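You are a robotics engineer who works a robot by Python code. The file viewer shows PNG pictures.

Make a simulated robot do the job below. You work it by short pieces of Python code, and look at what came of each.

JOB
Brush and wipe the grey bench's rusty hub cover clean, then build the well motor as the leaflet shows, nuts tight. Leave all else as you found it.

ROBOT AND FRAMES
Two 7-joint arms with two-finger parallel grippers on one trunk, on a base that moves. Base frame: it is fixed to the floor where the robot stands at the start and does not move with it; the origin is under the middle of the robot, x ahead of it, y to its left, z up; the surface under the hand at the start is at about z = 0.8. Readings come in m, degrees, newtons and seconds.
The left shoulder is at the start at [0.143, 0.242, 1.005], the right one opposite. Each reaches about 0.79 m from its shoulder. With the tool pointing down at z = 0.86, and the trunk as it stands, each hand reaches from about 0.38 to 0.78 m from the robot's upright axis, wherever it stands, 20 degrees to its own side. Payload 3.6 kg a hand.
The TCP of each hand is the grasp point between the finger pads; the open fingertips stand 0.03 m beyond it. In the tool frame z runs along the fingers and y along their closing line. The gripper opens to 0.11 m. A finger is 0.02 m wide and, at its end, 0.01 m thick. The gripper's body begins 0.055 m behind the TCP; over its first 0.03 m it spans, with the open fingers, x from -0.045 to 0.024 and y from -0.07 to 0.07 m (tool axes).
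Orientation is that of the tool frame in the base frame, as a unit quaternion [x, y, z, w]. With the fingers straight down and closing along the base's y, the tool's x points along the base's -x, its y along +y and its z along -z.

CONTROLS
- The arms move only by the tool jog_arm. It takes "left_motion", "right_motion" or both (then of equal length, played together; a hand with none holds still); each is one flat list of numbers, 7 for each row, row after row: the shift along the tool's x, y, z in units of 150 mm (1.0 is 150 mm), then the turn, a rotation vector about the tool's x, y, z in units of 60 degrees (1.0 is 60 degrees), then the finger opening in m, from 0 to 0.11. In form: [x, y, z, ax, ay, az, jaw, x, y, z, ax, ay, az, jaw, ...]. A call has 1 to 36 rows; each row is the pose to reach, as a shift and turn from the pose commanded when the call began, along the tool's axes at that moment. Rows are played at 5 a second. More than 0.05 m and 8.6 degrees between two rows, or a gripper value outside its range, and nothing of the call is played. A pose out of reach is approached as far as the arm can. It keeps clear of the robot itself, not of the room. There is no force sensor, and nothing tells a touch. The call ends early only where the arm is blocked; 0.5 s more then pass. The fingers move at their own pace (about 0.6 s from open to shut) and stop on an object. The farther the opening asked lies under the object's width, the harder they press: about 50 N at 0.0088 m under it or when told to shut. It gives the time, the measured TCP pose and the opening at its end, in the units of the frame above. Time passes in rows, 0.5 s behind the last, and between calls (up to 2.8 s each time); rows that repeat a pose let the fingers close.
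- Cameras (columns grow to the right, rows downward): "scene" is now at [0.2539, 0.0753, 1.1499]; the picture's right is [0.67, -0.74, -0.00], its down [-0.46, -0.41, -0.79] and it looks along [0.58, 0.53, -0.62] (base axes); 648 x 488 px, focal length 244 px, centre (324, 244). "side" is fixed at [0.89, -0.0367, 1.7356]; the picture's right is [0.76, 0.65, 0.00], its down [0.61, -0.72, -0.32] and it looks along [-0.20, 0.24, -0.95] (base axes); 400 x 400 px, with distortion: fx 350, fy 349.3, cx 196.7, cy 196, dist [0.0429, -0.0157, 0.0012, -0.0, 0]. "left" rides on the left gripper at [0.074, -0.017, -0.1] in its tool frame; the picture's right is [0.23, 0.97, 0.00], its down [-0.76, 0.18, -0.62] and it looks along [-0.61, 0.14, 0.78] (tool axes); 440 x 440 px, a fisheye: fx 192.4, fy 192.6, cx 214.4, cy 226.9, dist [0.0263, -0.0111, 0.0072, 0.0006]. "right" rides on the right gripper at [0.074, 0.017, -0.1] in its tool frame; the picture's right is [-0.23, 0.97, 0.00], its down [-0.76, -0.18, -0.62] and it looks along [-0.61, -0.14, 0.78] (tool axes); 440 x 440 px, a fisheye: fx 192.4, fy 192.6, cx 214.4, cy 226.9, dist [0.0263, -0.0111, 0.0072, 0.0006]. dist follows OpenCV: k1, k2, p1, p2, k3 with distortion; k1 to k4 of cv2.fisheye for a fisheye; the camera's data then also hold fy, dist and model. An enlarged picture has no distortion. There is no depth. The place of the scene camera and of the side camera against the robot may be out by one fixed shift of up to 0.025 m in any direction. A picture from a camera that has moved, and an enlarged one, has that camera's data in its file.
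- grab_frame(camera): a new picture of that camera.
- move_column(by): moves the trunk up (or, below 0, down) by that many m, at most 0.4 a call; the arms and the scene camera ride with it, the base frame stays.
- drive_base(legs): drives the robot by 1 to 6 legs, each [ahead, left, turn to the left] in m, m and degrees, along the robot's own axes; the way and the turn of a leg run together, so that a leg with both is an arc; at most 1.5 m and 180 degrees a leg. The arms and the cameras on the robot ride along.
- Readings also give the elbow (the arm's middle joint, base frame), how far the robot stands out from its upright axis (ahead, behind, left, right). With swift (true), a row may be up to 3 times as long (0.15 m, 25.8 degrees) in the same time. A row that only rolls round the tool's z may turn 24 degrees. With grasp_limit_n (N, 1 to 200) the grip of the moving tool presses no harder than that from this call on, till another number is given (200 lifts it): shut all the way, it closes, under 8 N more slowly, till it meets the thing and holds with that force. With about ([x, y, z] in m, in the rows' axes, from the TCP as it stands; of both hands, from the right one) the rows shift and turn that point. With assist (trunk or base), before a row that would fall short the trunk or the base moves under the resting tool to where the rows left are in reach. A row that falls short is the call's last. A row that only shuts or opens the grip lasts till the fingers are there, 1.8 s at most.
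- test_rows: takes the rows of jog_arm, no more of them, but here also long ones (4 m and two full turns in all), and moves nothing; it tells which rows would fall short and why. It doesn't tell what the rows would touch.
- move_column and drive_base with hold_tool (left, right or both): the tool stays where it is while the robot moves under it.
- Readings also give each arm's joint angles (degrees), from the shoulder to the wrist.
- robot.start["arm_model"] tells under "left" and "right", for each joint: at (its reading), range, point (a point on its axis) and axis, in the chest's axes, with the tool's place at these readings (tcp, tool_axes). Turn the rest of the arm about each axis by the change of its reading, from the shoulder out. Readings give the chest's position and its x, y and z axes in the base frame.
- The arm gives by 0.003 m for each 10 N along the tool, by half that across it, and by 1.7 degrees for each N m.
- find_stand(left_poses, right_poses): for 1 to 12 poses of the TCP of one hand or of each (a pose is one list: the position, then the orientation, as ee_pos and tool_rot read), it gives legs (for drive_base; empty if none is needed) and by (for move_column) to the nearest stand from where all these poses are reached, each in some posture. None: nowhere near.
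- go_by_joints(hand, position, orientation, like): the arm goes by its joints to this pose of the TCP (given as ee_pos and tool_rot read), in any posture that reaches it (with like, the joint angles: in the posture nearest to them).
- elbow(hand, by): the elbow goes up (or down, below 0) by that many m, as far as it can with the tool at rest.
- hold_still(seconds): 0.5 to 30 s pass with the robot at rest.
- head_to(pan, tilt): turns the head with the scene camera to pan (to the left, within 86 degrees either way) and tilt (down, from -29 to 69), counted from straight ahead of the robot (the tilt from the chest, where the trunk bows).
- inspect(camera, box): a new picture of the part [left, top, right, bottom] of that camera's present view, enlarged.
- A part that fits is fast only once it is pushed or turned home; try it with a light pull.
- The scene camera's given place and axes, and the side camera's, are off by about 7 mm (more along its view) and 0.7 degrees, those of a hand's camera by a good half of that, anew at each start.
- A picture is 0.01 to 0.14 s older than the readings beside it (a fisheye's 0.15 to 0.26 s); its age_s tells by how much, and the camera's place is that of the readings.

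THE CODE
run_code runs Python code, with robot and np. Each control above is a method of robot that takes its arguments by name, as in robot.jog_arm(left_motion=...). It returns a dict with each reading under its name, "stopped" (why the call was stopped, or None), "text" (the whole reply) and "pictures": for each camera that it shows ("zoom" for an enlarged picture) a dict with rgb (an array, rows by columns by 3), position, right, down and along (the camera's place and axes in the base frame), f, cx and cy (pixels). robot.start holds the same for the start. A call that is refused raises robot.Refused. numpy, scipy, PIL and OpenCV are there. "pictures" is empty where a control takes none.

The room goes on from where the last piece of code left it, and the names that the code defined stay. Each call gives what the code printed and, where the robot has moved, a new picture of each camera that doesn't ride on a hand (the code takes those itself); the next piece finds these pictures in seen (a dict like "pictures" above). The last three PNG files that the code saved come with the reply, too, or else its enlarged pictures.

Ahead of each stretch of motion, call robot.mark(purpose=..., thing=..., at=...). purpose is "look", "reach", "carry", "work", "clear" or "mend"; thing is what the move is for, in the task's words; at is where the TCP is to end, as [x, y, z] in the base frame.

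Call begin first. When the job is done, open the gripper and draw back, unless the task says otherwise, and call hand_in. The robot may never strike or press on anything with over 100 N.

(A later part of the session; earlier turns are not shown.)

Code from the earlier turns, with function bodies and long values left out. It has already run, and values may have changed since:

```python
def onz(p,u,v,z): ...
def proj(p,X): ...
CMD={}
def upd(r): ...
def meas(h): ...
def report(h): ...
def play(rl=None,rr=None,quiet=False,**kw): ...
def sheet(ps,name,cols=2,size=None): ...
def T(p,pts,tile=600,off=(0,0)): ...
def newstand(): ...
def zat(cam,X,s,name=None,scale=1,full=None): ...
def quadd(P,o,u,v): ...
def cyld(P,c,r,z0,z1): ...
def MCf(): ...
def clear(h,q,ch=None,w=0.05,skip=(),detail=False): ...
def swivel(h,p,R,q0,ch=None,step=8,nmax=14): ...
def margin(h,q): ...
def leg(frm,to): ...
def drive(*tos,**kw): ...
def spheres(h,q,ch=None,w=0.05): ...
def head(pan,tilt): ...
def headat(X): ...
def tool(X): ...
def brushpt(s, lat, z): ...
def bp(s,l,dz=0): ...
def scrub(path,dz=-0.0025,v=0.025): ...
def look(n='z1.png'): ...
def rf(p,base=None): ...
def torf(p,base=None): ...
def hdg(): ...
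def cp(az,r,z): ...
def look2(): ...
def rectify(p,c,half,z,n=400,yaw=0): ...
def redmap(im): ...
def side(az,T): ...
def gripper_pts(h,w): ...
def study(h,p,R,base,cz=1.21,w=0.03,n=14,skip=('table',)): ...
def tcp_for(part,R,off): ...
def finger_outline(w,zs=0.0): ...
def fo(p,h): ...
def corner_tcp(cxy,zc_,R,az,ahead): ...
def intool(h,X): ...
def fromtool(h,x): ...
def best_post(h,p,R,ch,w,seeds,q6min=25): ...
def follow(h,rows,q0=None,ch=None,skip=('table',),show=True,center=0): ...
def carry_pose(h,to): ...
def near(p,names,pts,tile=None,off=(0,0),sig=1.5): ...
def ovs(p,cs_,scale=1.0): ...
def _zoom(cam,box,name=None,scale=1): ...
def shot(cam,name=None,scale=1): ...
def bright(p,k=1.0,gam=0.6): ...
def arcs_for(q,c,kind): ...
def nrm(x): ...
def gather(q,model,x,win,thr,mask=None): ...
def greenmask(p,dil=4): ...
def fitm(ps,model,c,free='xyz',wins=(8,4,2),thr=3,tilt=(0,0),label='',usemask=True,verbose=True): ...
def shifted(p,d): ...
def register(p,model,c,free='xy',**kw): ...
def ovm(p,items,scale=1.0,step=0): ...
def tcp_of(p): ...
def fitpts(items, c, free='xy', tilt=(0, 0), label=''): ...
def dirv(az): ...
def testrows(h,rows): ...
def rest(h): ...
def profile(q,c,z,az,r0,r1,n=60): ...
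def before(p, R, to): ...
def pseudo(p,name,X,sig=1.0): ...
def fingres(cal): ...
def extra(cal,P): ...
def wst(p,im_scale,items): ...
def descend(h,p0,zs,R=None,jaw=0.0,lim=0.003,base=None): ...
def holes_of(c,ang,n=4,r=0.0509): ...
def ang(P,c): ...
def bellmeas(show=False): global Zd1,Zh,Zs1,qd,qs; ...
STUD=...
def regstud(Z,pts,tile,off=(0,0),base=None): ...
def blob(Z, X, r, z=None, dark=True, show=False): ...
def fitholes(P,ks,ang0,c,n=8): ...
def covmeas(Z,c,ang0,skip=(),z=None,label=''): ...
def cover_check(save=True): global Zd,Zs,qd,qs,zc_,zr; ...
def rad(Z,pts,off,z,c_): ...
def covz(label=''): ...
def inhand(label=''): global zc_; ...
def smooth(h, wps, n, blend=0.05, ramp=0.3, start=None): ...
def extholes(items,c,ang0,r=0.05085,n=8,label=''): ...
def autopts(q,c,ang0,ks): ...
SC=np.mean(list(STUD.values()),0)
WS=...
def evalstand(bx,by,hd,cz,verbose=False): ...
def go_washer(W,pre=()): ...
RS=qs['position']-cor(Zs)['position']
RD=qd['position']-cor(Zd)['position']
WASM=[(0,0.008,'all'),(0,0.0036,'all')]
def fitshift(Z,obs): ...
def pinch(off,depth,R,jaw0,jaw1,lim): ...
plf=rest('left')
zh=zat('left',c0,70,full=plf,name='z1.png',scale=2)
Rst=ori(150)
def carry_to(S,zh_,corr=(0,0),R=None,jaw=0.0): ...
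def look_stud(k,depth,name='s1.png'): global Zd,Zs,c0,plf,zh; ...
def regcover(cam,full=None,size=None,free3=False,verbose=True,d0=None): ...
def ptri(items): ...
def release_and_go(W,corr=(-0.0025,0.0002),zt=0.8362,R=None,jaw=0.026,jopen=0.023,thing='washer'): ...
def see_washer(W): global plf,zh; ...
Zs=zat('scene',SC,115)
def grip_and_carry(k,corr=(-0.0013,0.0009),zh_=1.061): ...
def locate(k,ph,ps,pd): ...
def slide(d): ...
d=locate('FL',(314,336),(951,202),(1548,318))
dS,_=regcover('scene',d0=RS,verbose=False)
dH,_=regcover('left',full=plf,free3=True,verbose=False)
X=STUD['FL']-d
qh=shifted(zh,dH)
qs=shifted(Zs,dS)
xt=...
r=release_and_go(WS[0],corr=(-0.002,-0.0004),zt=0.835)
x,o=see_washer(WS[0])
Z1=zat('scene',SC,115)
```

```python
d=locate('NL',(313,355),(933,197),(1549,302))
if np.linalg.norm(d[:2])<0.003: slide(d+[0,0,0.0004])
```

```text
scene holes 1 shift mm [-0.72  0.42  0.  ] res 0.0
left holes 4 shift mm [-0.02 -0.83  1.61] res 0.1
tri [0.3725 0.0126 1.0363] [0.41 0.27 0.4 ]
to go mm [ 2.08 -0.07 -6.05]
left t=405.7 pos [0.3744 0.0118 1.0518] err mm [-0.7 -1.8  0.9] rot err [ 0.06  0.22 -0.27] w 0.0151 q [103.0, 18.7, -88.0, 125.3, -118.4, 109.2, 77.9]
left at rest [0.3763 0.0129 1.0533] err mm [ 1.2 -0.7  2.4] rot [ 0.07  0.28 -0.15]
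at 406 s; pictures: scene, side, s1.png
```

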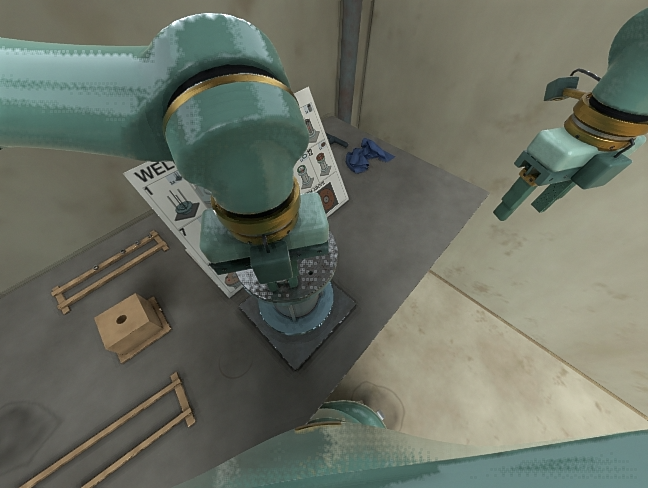

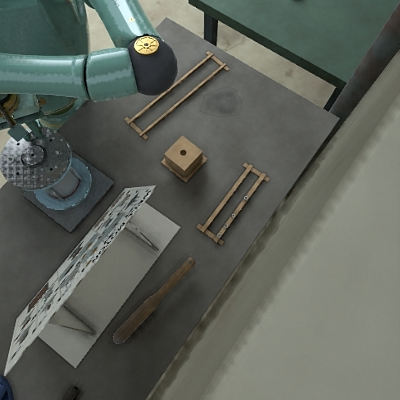

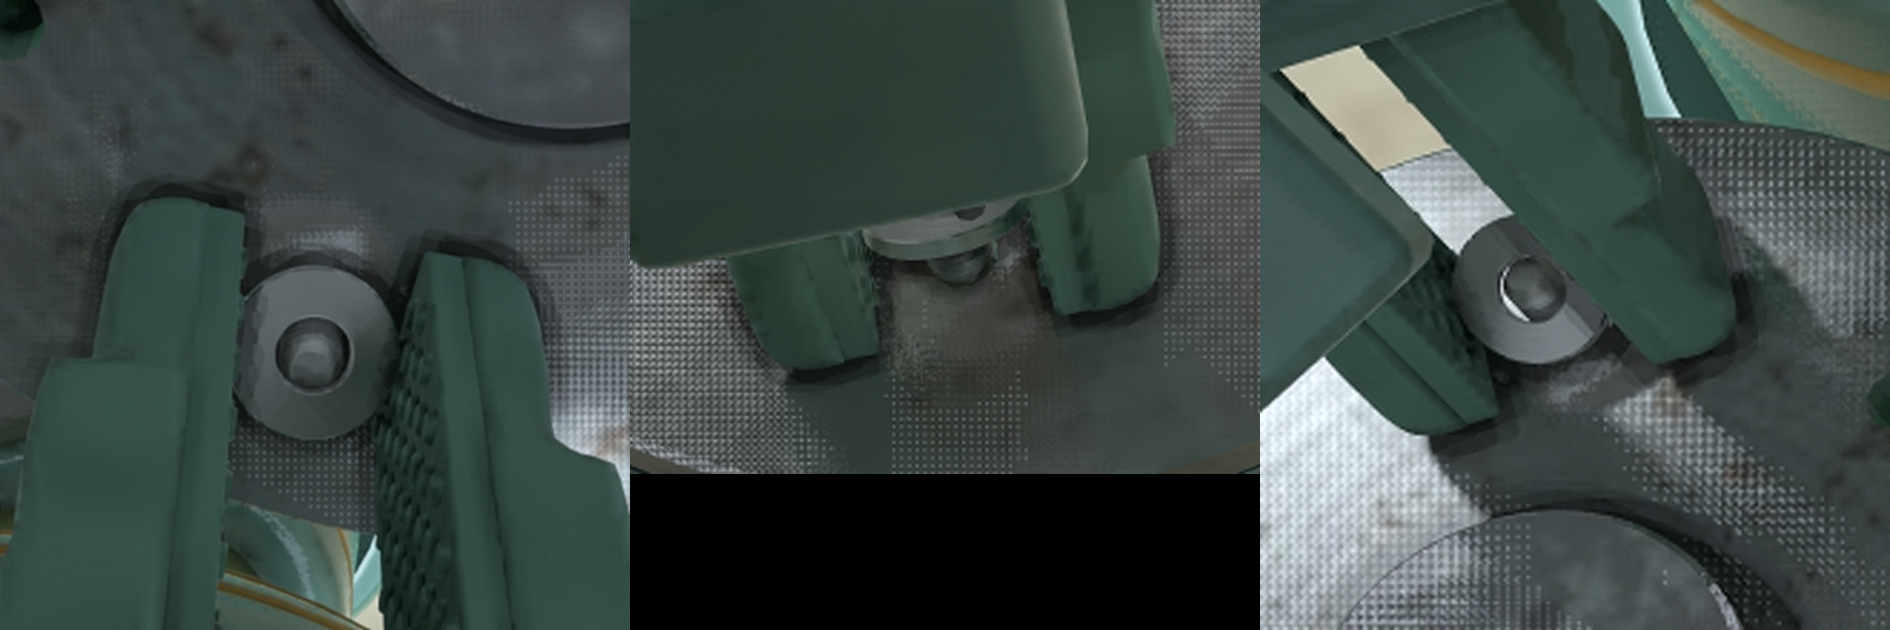

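```python
r=robot.hold_still(seconds=0.5); upd(r); report('left')
plf=rest('left'); m=STUD['NL']-[0,0,0.003]
zh=zat('left',m,40,full=plf); Zs=zat('scene',m,30); Zd=zat('side',m,16); pr=rest('right'); zr=zat('right',m,24,full=pr)
sheet([bright(zh),bright(Zs),bright(Zd),bright(zr)],'s1.png',cols=2,size=800)
```

```text
left t=406.2 pos [0.3744 0.0118 1.0518] err mm [-0.7 -1.8  0.9] rot err [ 0.06  0.22 -0.27] w 0.015 q [103.0, 18.7, -88.0, 125.3, -118.4, 109.2, 77.9]
left at rest [0.3762 0.0129 1.0532] err mm [ 1.1 -0.7  2.3] rot [ 0.07  0.28 -0.16]
right at rest [ 0.2127 -0.3343  1.0616] err mm [-0.4  0.7  0. ] rot [0.07 0.02 0.03]
at 406 s; pictures: scene, side, s1.png
```

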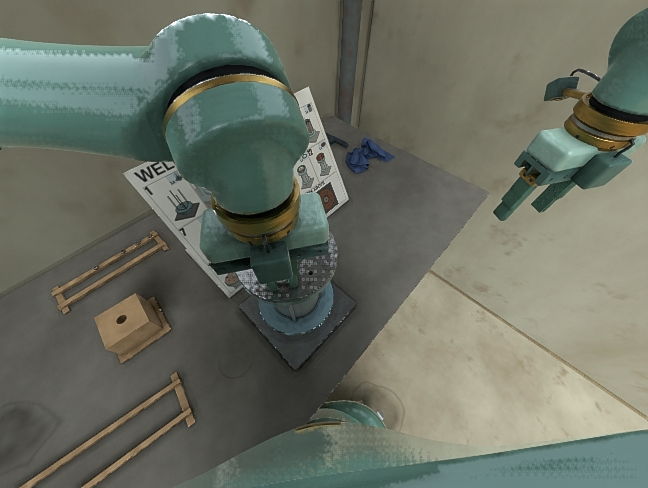

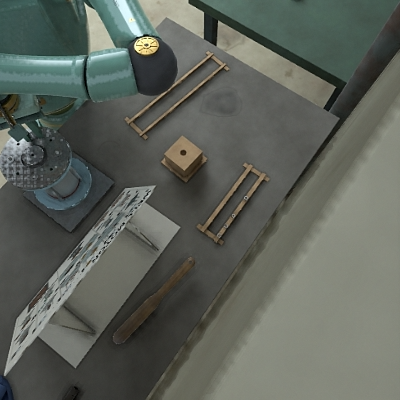

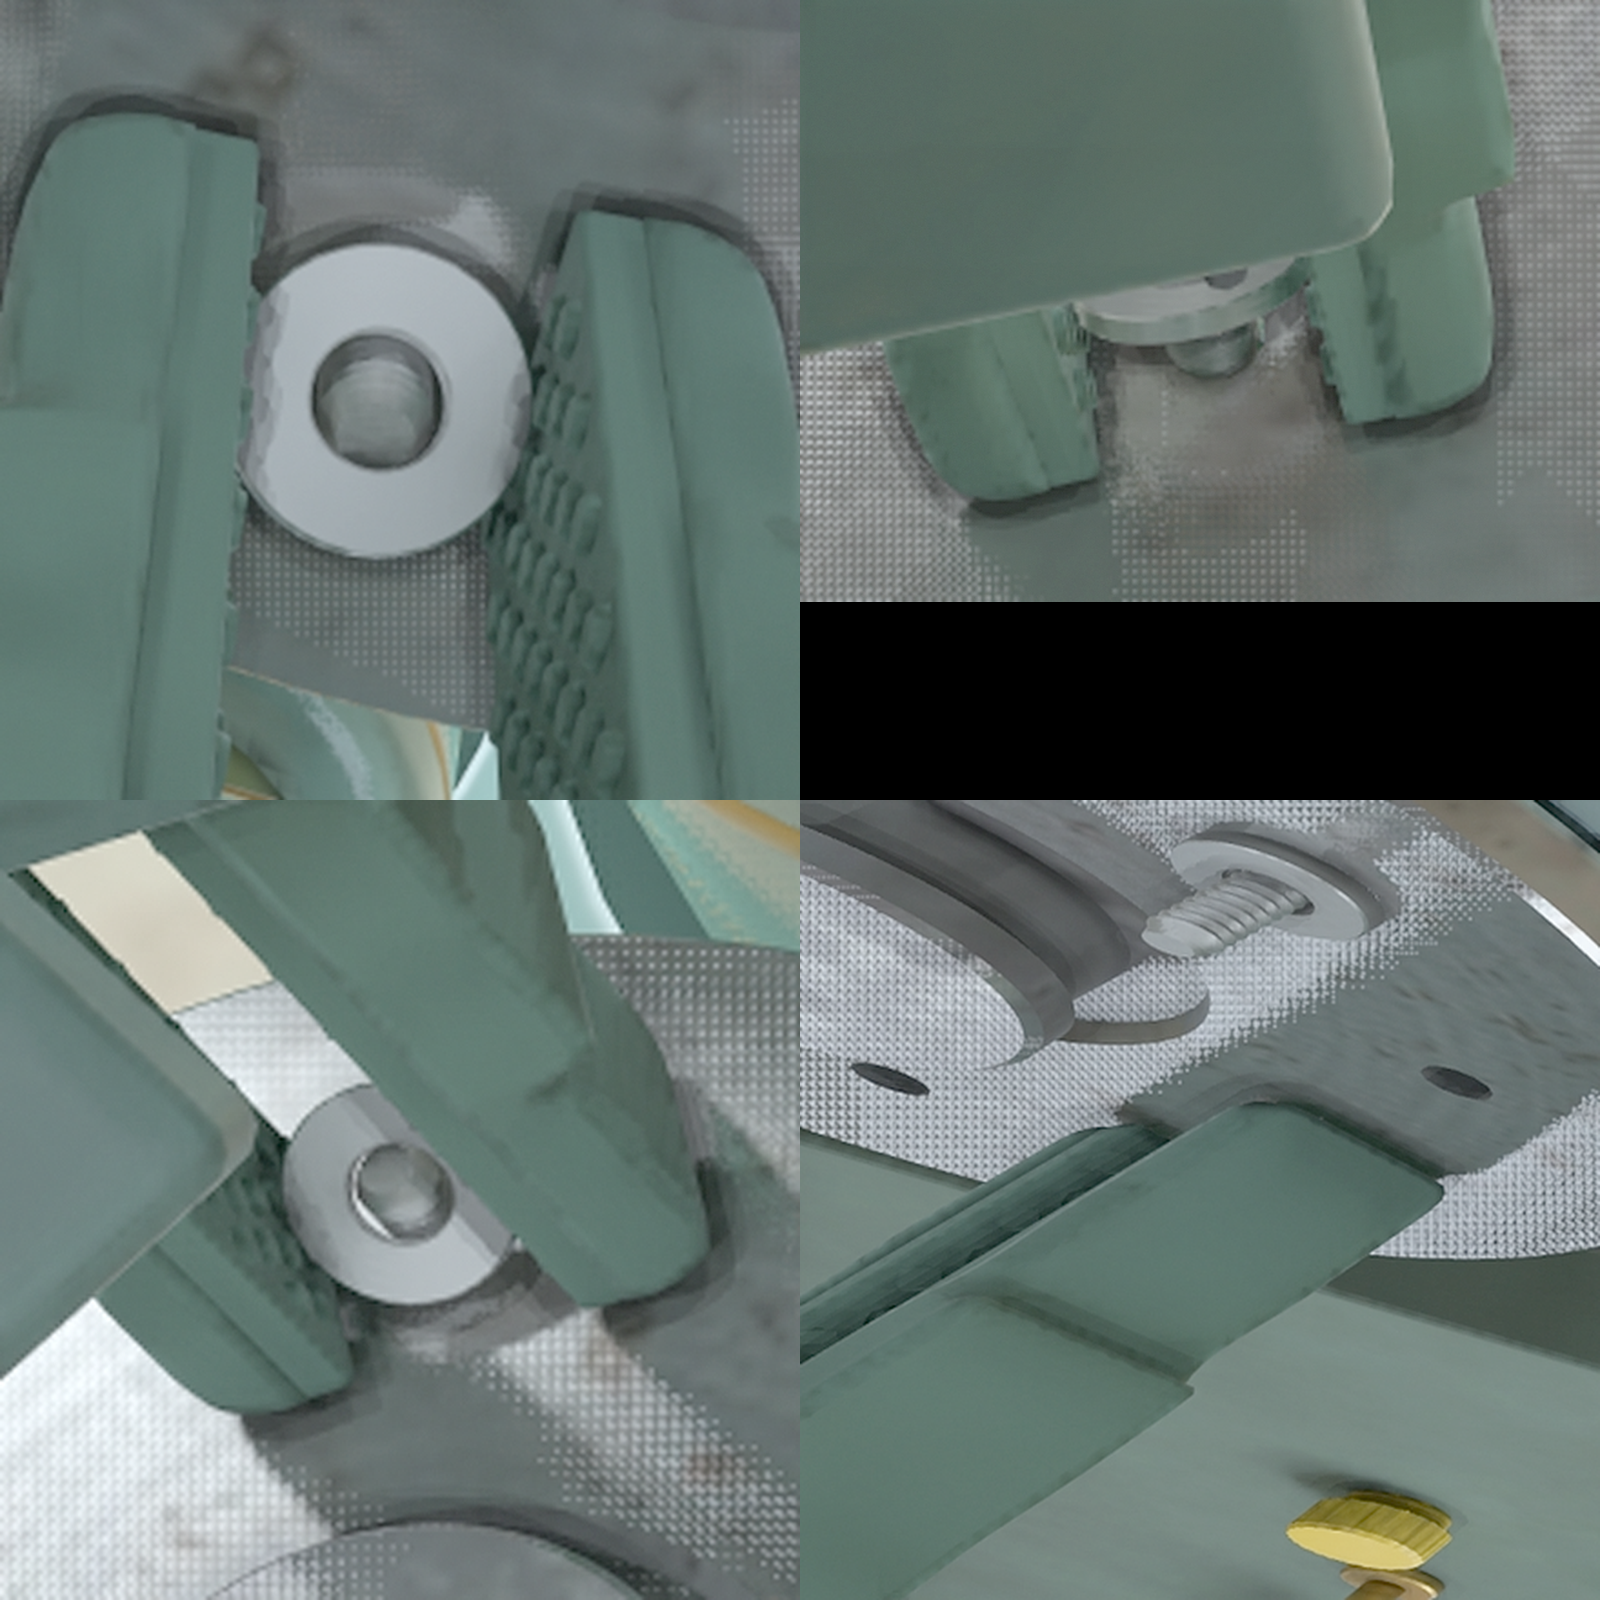

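```python
dH,_=regcover('left',full=plf,free3=True); qh=shifted(zh,dH); qd=shifted(Zd,RD)
it=[(qh,0,0.008,T(zh,[(530,400),(385,243),(380,553),(275,285),(490,285),(270,515),(490,510)],800)),(qh,0,0.0036,T(zh,[(311,402),(446,400),(380,334),(380,470)],800)),
 (qd,0,0.008,T(Zd,[(284,1190),(410,1305),(310,1110),(370,1084),(490,1275),(320,1270)],800,(0,800))),(qd,0,0.0036,T(Zd,[(350,1192),(455,1190),(402,1139),(400,1244)],800,(0,800)))]
xt=fitpts(it,STUD['NL'],'xyzab',tilt=(0.5,-0.3),label='washer')
Rt=meas('left')[1]; n_=Rt.inv().apply(nrm(xt)); print('normal in tool',n_,'tilt',np.degrees(np.arccos(abs(n_[2]))))
print('centre - stud top, tool axes mm',np.round(Rt.inv().apply(xt[:3]-STUD['NL'])*1000,2),' in tool',np.round(intool('left',xt[:3]-dH)*1000,2))
print(proj(qh,STUD['NL'])*800/440,proj(qd,STUD['NL'])*800/400+[0,800])
```

```text
left holes 3 shift mm [-0.92 -0.74  0.38] res 0.1
washer [0.3735 0.0126 1.0265] [ 29.43 -14.35] res [ 2.1  0.7 -0.7  0.5 -1.2 -3.8 -2.  -0.3  2.1  3.3 -1.4  0.6 -2.5  0.8  4.5 -2.  -2.4  0.3  0.8  1.8 -3.4]
normal in tool [ 0.4907 -0.0349 -0.8707] tilt 29.465459520114727
centre - stud top, tool axes mm [-0.98  0.45  3.81]  in tool [-1.61  0.46 27.08]
[[375.7315 419.9997]] [[ 387.3286 1169.9886]]
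at 406 s; pictures: 1016_zoom.png
```

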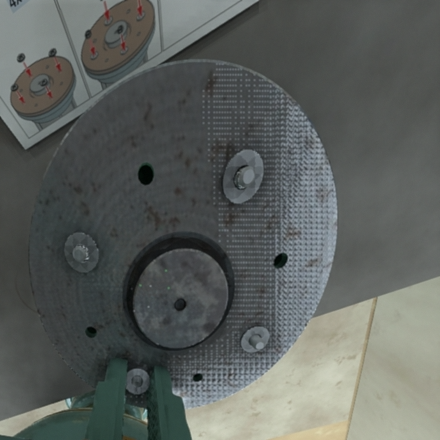

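```python
qs=shifted(Zs,RS)
it2=it+[(qs,0,0.008,T(Zs,[(1088,312),(1130,317),(1180,314),(1250,297),(1285,275)],800,(800,0))),(qs,-0.0016,0.008,T(Zs,[(1092,334),(1135,340),(1185,336),(1260,314)],800,(800,0)))]
xt=fitpts(it2,STUD['NL'],'xyzab',tilt=(0.5,-0.3),label='washer')
n_=Rt.inv().apply(nrm(xt)); print('normal in tool',n_,'tilt',np.degrees(np.arccos(abs(n_[2]))))
print('centre - stud top, tool axes mm',np.round(Rt.inv().apply(xt[:3]-STUD['NL'])*1000,2),' in tool',np.round(intool('left',xt[:3]-dH)*1000,2))
M=[(0,0.008,'all'),(0,0.0036,'all')]; SM=[(0,0.002,'all'),(-0.001,0.003,'all')]
sheet([ovm(q_,[(M,xt,'red'),(SM,STUD['NL'],'yellow')],scale=630/q_['rgb'].shape[1]) for q_ in (shifted(bright(zh),dH),shifted(bright(Zs),RS),shifted(bright(Zd),RD))],'s1.png',cols=3)
```

```text
washer [0.3751 0.0122 1.0289] [ 44.93 -25.94] res [ 1.7  1.5 -0.5  3.6 -2.2 -3.6 -1.3  1.1  1.4  4.7 -2.2  3.3 -3.3  3.4  4.1 -2.2 -2.3  2.6 -0.9  0.7 -3.4 -0.2  0.9 -0.2 -2.   1.2 -0.1  0.6  0.3  0.5]
normal in tool [ 0.6676 -0.0007 -0.7445] tilt 41.882112655766655
centre - stud top, tool axes mm [0.6  0.   1.41]  in tool [-0.03  0.01 24.68]
at 406 s; pictures: s1.png
```

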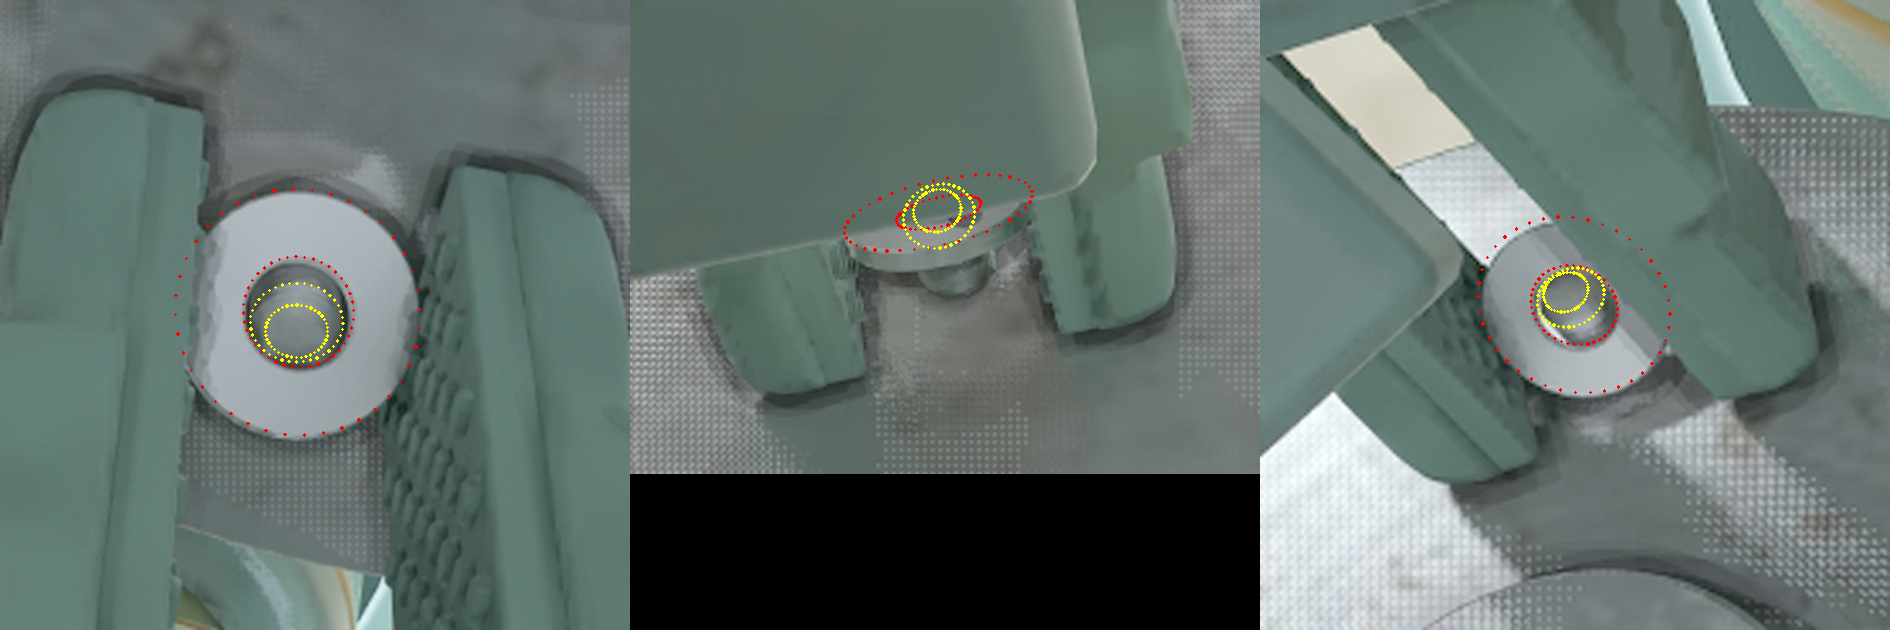

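```python
ex=Rst.apply([1,0,0]); p=CMD['left'][0].copy(); pNL=p.copy()
def at(dx,z): q=pNL+ex*dx; q[2]=z; return (q,Rst,0.0)
robot.mark(purpose='mend',thing='washer',at=[float(v) for v in at(-0.0058,1.057)[0]])
r=play(rl=[at(0,1.056),at(-0.0005,1.0635),at(-0.0055,1.064),at(-0.0058,1.063),at(-0.0058,1.060),at(-0.0058,1.0572),at(-0.0058,1.0572)])
def look4(m,name='s1.png'):
    global zh,Zs,Zd,zr,plf,dH
    plf=rest('left'); zh=zat('left',m,44,full=plf); Zs=zat('scene',m,30); Zd=zat('side',m,18); dH,_=regcover('left',full=plf,free3=True)
    sheet([bright(zh),bright(Zs),bright(Zd)],name,cols=3,size=630)
look4(STUD['NL']-ex*0.003)
```

```text
left t=407.8 pos [0.3694 0.0156 1.058 ] err mm [-0.7 -0.9  0.8] rot err [ 0.03  0.11 -0.27] w 0.0151 q [103.5, 18.4, -87.2, 126.1, -117.7, 109.8, 78.8]
left at rest [0.3699 0.0157 1.0586] err mm [-0.2 -0.8  1.4] rot [ 0.07  0.27 -0.16]
left holes 4 shift mm [ 0.77 -0.47  2.06] res 0.4
at 408 s; pictures: scene, side, s1.png
```

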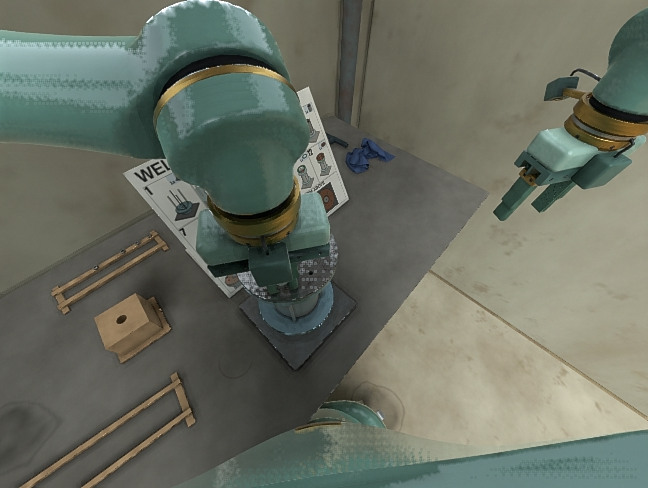

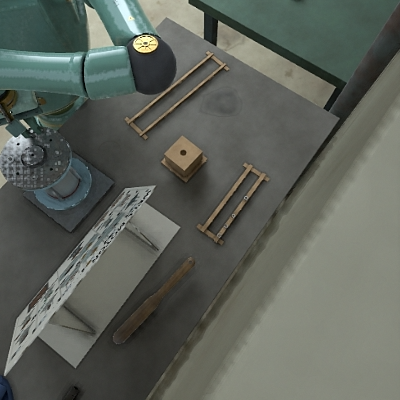

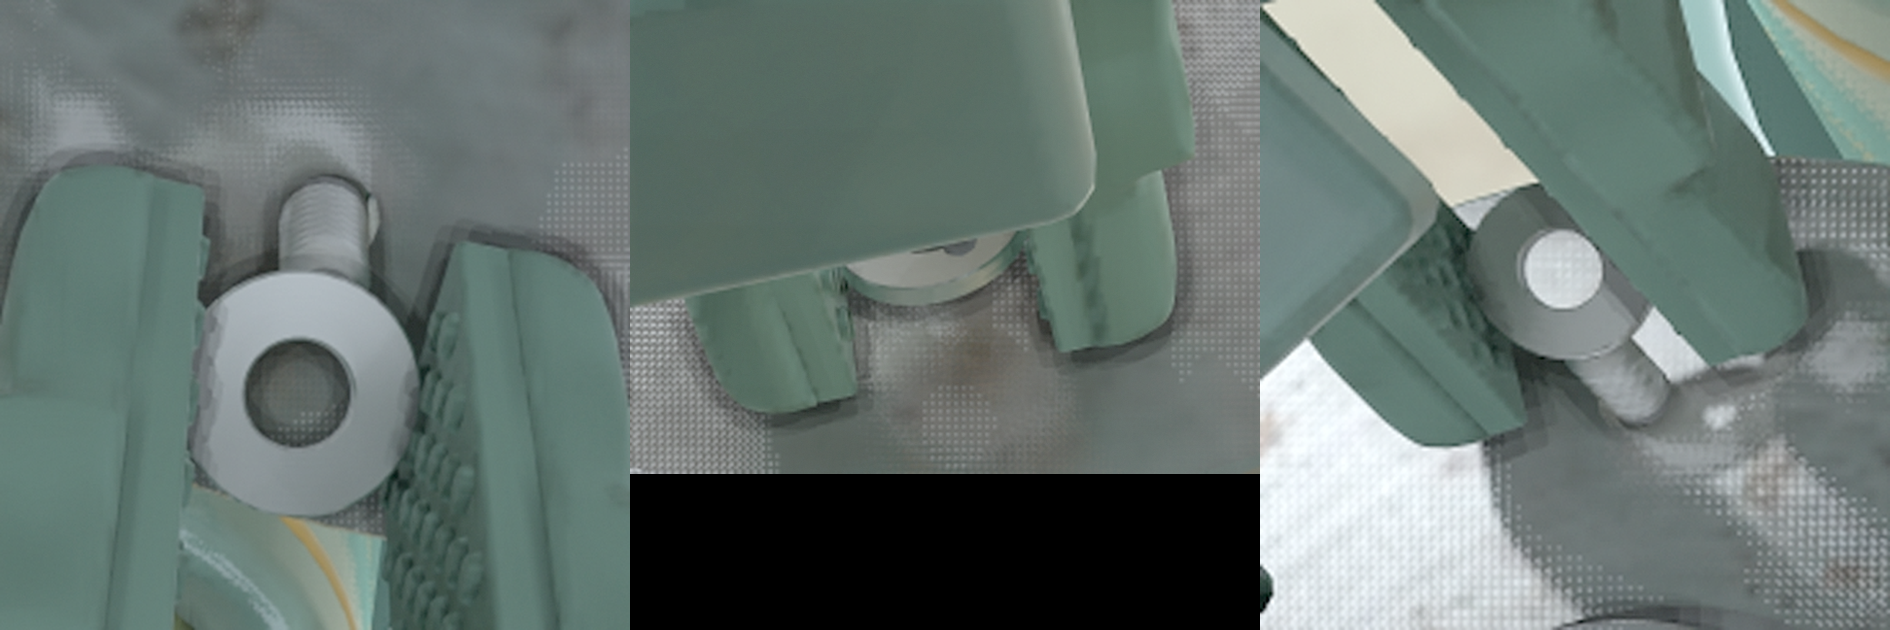

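```python
def wfit(ho,hi,do,di,so,sb,x0,t0):
    qh=shifted(zh,dH); qd=shifted(Zd,RD); qs=shifted(Zs,RS)
    it=[(qh,0,0.0079,T(zh,ho,630)),(qh,0,0.0035,T(zh,hi,630)),(qd,0,0.0079,T(Zd,do,630,(1260,0))),(qd,0,0.0035,T(Zd,di,630,(1260,0))),(qs,0,0.0079,T(Zs,so,630,(630,0))),(qs,-0.0016,0.008,T(Zs,sb,630,(630,0)))]
    xt=fitpts([i for i in it if len(i[3])],x0,'xyzab',tilt=t0,label='washer'); Rt=meas('left')[1]
    n_=Rt.inv().apply(nrm(xt)); print('normal in tool',n_,'tilt',np.degrees(np.arccos(abs(n_[2]))))
    print('centre - stud top, tool axes mm',np.round(Rt.inv().apply(xt[:3]-STUD['NL'])*1000,2),' in tool',np.round(intool('left',xt[:3]-dH)*1000,2)); return xt
xt=wfit([(305,273),(300,516),(417,395),(215,305),(388,305),(212,475),(385,477)],[(243,393),(355,393),(300,337),(298,448)],[(1468,265),(1565,359),(1490,205),(1495,330),(1630,337),(1535,184)],[(1517,268),(1603,268),(1563,227),(1562,310)],[(848,270),(885,286),(925,284),(975,268),(1008,243)],[(852,291),(890,304),(930,303),(980,286)],STUD['NL']-ex*0.005+[0,0,0.005],(0.4,-0.2))
```

```text
washer [0.3695 0.0156 1.0343] [ 41.9  -16.91] res [ 4.  -5.1  1.8  2.  -0.9 -2.  -1.8 -2.3 -1.6  1.7 -4.5  4.4 -4.   5.  -1.6 -4.6  5.1  1.2 -2.3  0.7 -4.2  2.   1.7 -0.5 -1.2  3.3  0.1  1.5 -1.6 -1.2]
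normal in tool [ 0.6092 -0.0872 -0.7882] tilt 37.978122002295024
centre - stud top, tool axes mm [-5.97 -0.07 -4.01]  in tool [-1.05  0.28 26.3 ]
at 408 s; pictures: none, as the robot has not moved
```

```python
r=play(rl=[at(-0.0058,1.0556),at(-0.0058,1.0543),at(-0.0058,1.0543)])
look4(STUD['NL']-ex*0.003)
```

```text
left t=408.6 pos [0.372  0.0144 1.0538] err mm [ 1.9 -2.1 -0.5] rot err [ 0.03  0.11 -0.27] w 0.015 q [103.2, 18.5, -87.6, 126.2, -118.1, 109.5, 78.9]
left at rest [0.372  0.0156 1.0552] err mm [ 2.  -1.   0.9] rot [-0.03  0.21 -0.26]
left holes 4 shift mm [-0.78  0.08  1.35] res 0.4
at 409 s; pictures: scene, side, s1.png
```

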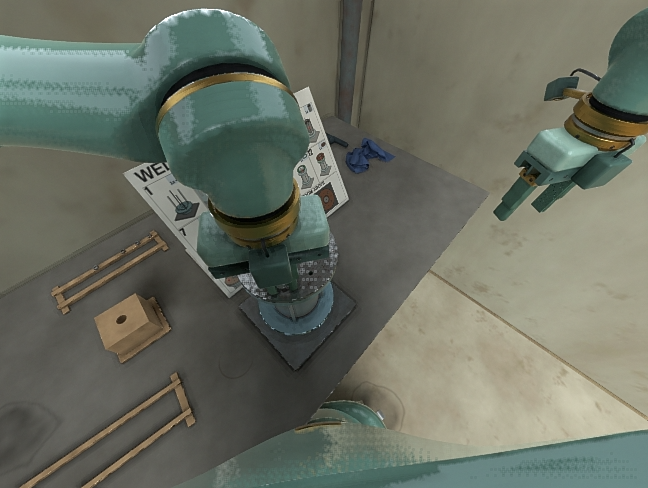

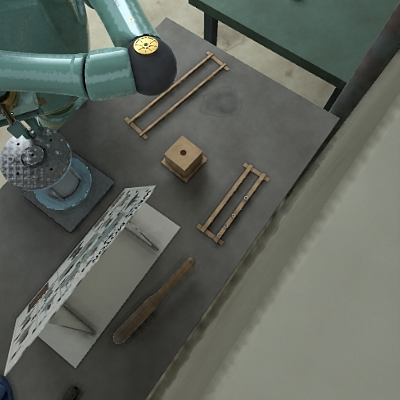

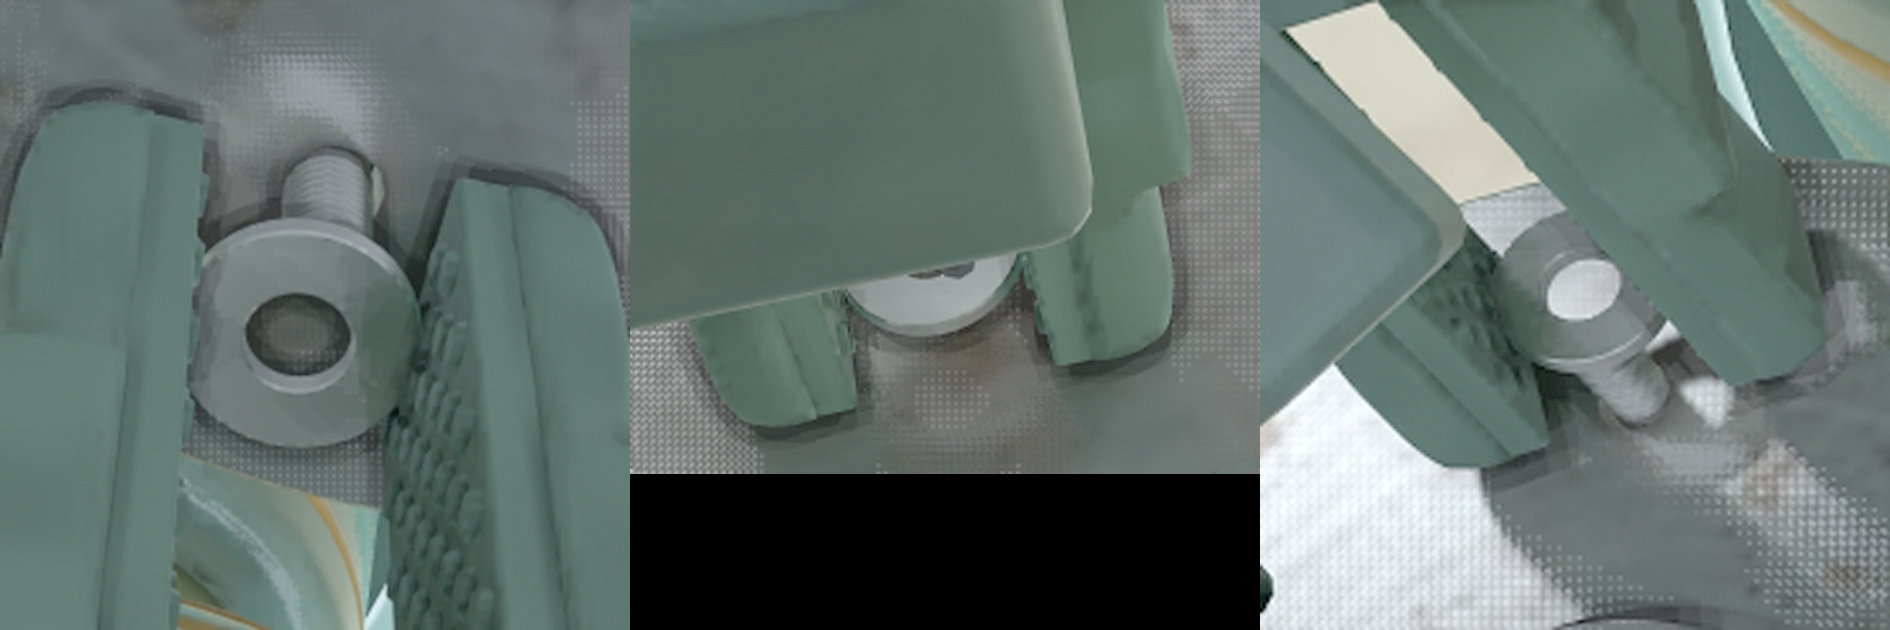

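```python
xt=wfit([(305,236),(298,447),(417,342),(220,262),(388,266),(215,412),(378,412)],[(243,343),(355,343),(298,292),(298,394)],[(1502,292),(1585,358),(1525,232),(1530,340),(1640,332),(1565,210)],[(1540,285),(1621,275),(1585,245),(1578,321)],[(850,292),(880,318),(920,326),(975,308),(1012,262)],[(852,306),(882,329),(922,337),(978,318)],STUD['NL']-ex*0.005+[0,0,0.002],(0,0))
d=STUD['NL']-xt[:3]; print(d)
p=CMD['left'][0].copy()
r=play(rl=[(p+[0,0,0.003],Rst,0.0),(p+[d[0]*0.6,d[1]*0.6,0.004],Rst,0.0),(p+[d[0],d[1],0.004],Rst,0.0),(p+[d[0],d[1],0.003],Rst,0.0),(p+[d[0],d[1],0.003],Rst,0.0)])
look4(STUD['NL'])
```

```text
washer [0.3709 0.016  1.033 ] [-0.35 -1.56] res [ 3.5 -5.3  0.   5.1 -0.   2.  -0.7  1.6 -4.3  0.2 -7.   7.4 -2.5  4.5  5.4 -4.   4.8  0.6 -3.1  1.7 -5.9  3.1 -0.2 -0.7  1.5  4.6  0.4 -1.5 -2.1  0.8]
normal in tool [ 0.0056  0.0289 -0.9996] tilt 1.6841121139169675
centre - stud top, tool axes mm [-4.94 -1.14 -2.69]  in tool [-0.4  -0.17 23.5 ]
[ 0.0037 -0.0035 -0.0027]
left t=410.0 pos [0.3758 0.0104 1.0574] err mm [ 2.1 -2.7  0.1] rot err [ 0.06  0.22 -0.16] w 0.015 q [103.7, 18.5, -87.5, 125.1, -117.7, 109.6, 77.8]
left at rest [0.375  0.0117 1.0585] err mm [ 1.3 -1.4  1.2] rot [ 0.09  0.15 -0.18]
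left holes 4 shift mm [ 0.19 -0.41  0.72] res 0.3
at 410 s; pictures: scene, side, s1.png
```

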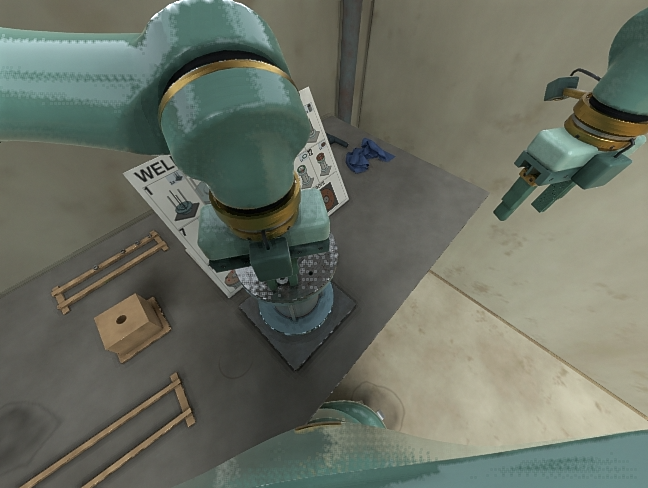

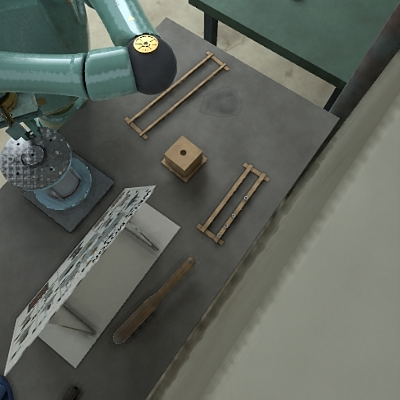

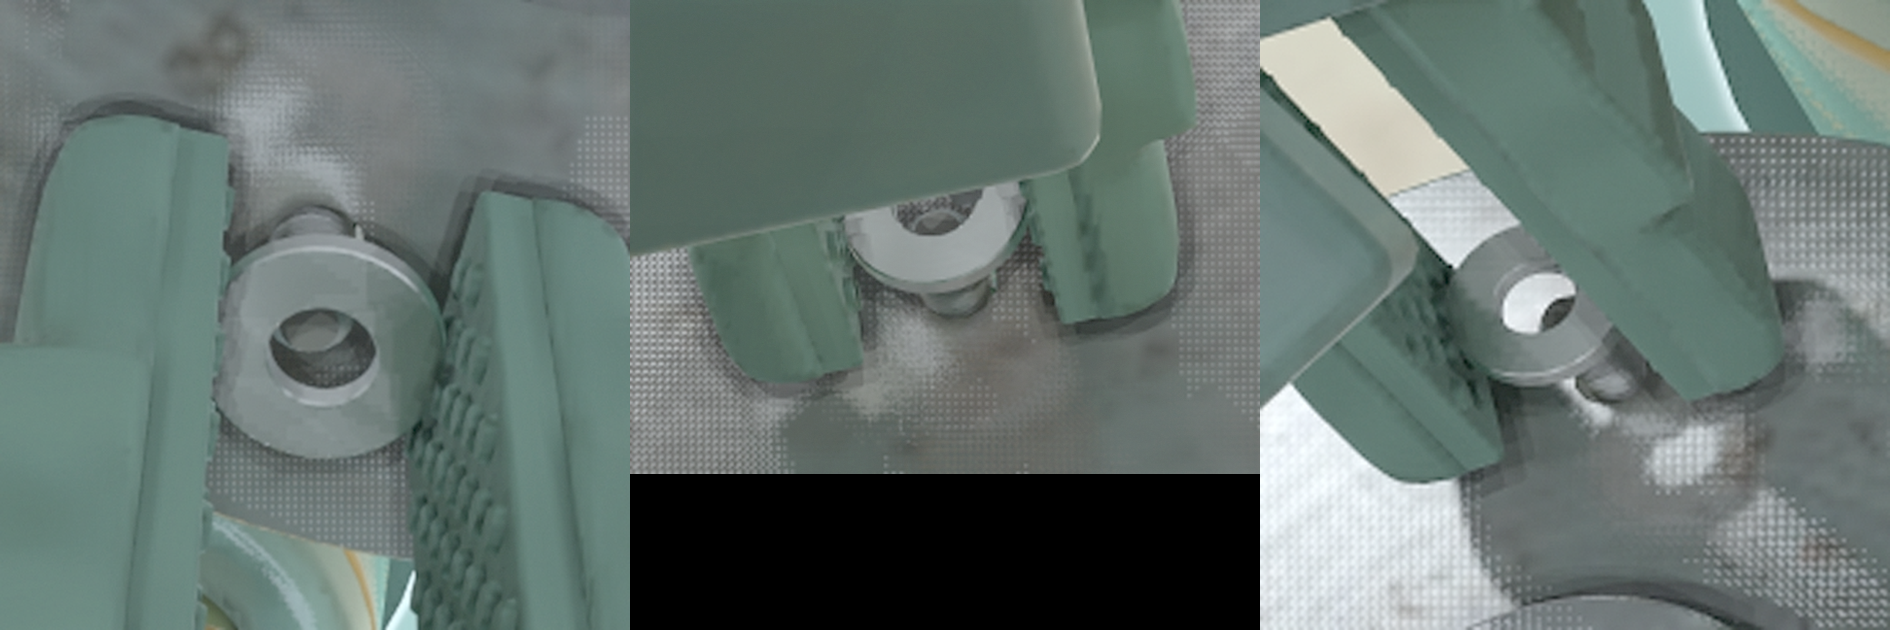

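```python
def rel3(w,s):
    Q=[(shifted(zh,dH),zh,0),(shifted(Zs,RS),Zs,630),(shifted(Zd,RD),Zd,1260)]
    W=ptri([(q,T(Z,[p_],630,(o,0))[0]) for (q,Z,o),p_ in zip(Q,w) if p_]); 
    for (q,Z,o),p_,w_ in zip(Q,s,w):
        if p_: print(Z['cam'],'stud seen',np.round((onz(q,*T(Z,[p_],630,(o,0))[0],1.0303)-STUD['NL'])[:2]*1000,2),'to go',np.round((onz(q,*T(Z,[p_],630,(o,0))[0],1.0303)-onz(q,*T(Z,[w_],630,(o,0))[0],W[2]))[:2]*1000,2))
    print('to go',np.round((STUD['NL']-W)*1000,2)); return STUD['NL']-W
d=rel3([(322,357),(936,200),(1535,297)],[(311,331),(941,228),(1560,316)])
```

```text
tri [0.3744 0.0118 1.0352] [0.27 0.14 0.21]
left stud seen [-1.3   0.26] to go [-0.79  1.04]
scene stud seen [-0.1  -0.33] to go [0.05 0.27]
side stud seen [-0.45 -0.24] to go [-0.5   0.52]
to go [ 0.21  0.72 -4.86]
at 410 s; pictures: none, as the robot has not moved
```

```python
p=CMD['left'][0]+[-0.0002,0.0007,0]
r=play(rl=[(p+[0,0,z],Rst,0.0) for z in (-0.001,-0.0022,-0.0022)])
look4(STUD['NL'])
```

```text
left t=410.7 pos [0.3735 0.0122 1.057 ] err mm [-0.  -1.6  1.9] rot err [ 0.06  0.22 -0.27] w 0.015 q [103.5, 18.5, -87.6, 125.2, -117.8, 109.5, 78.0]
left at rest [0.3747 0.013  1.056 ] err mm [ 1.2 -0.8  0.9] rot [ 0.01  0.21 -0.15]
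left holes 1 shift mm [-0.16 -1.14  0.  ] res 0.0
at 411 s; pictures: scene, side, s1.png
```

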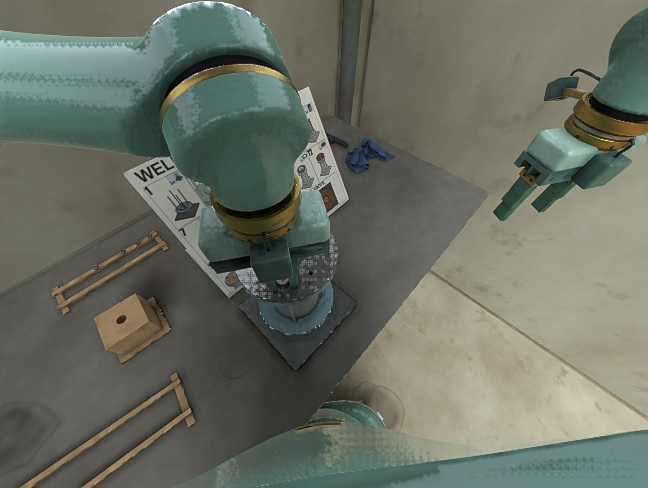

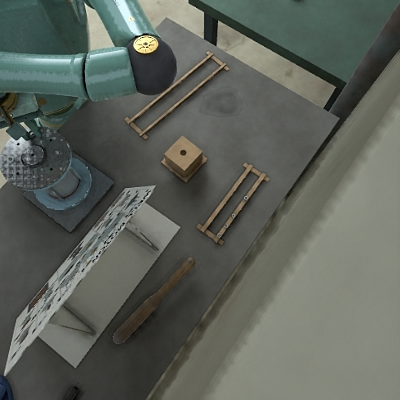

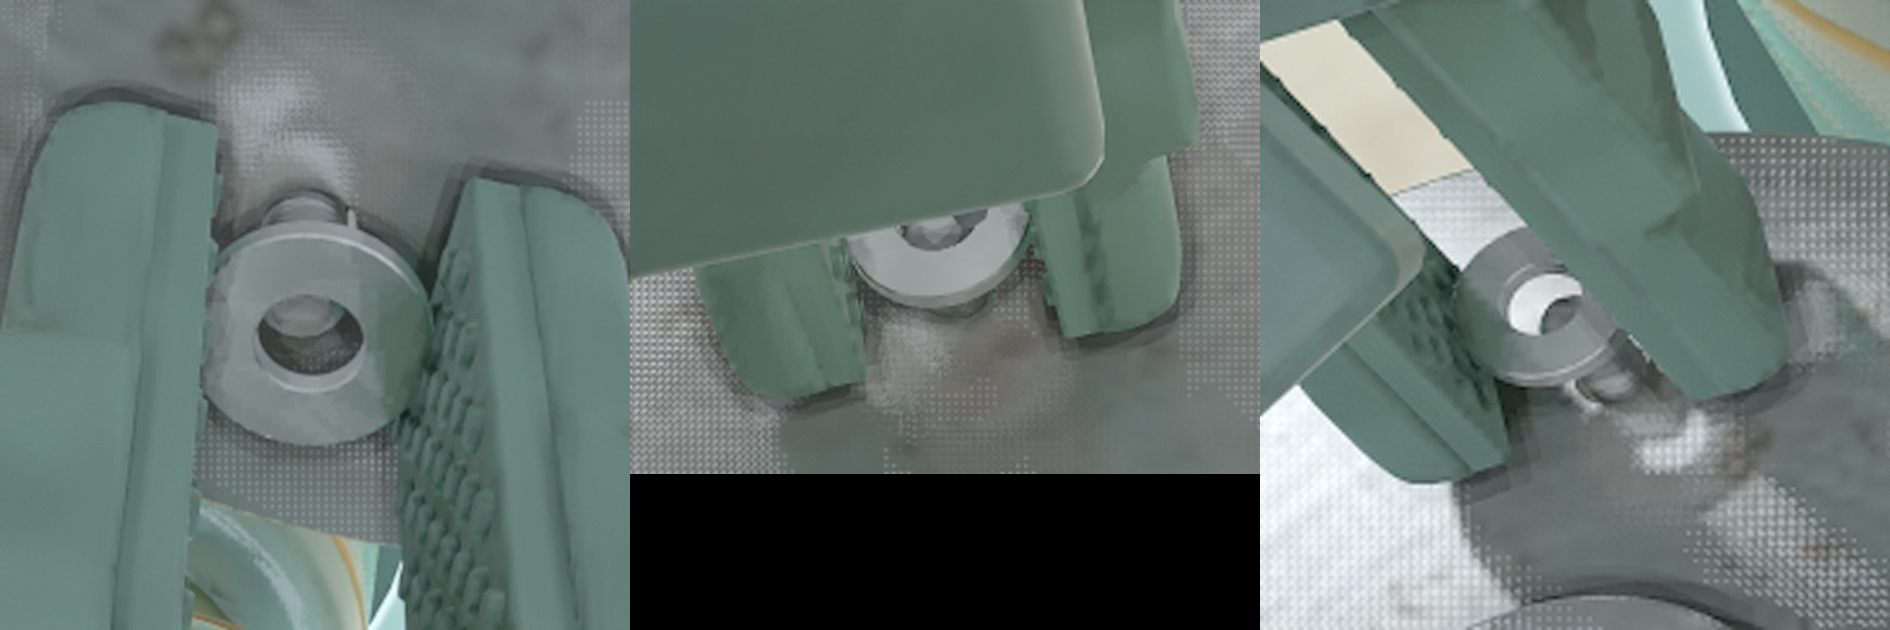

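```python
d=rel3([(309,343),(937,213),(1541,298)],[(305,315),(938,226),(1560,317)])
if np.linalg.norm(d[:2])<0.0009:
    p=CMD['left'][0]+[d[0]*0.5,d[1]*0.5,0]
    r=play(rl=[(p+[0,0,z],Rst,0.0) for z in (-0.001,-0.003,-0.005,-0.006,-0.006)])
    look4(STUD['NL'])
```

```text
tri [0.3743 0.0121 1.0336] [0.25 0.14 0.24]
left stud seen [ 0.03 -0.28] to go [0.1  0.25]
scene stud seen [ 0.31 -0.25] to go [ 0.62 -0.01]
side stud seen [-0.37 -0.31] to go [0.25 0.06]
to go [ 0.32  0.37 -3.32]
left t=411.8 pos [0.3749 0.0122 1.0512] err mm [ 1.2 -1.7  2.1] rot err [ 0.03  0.11 -0.27] w 0.015 q [103.0, 18.6, -88.2, 125.5, -118.5, 109.1, 78.3]
left at rest [0.3746 0.0136 1.0517] err mm [ 0.9 -0.3  2.6] rot [ 0.09  0.14 -0.21]
left holes 3 shift mm [ 0.06 -0.6   0.91] res 0.1
at 412 s; pictures: scene, side, s1.png
```

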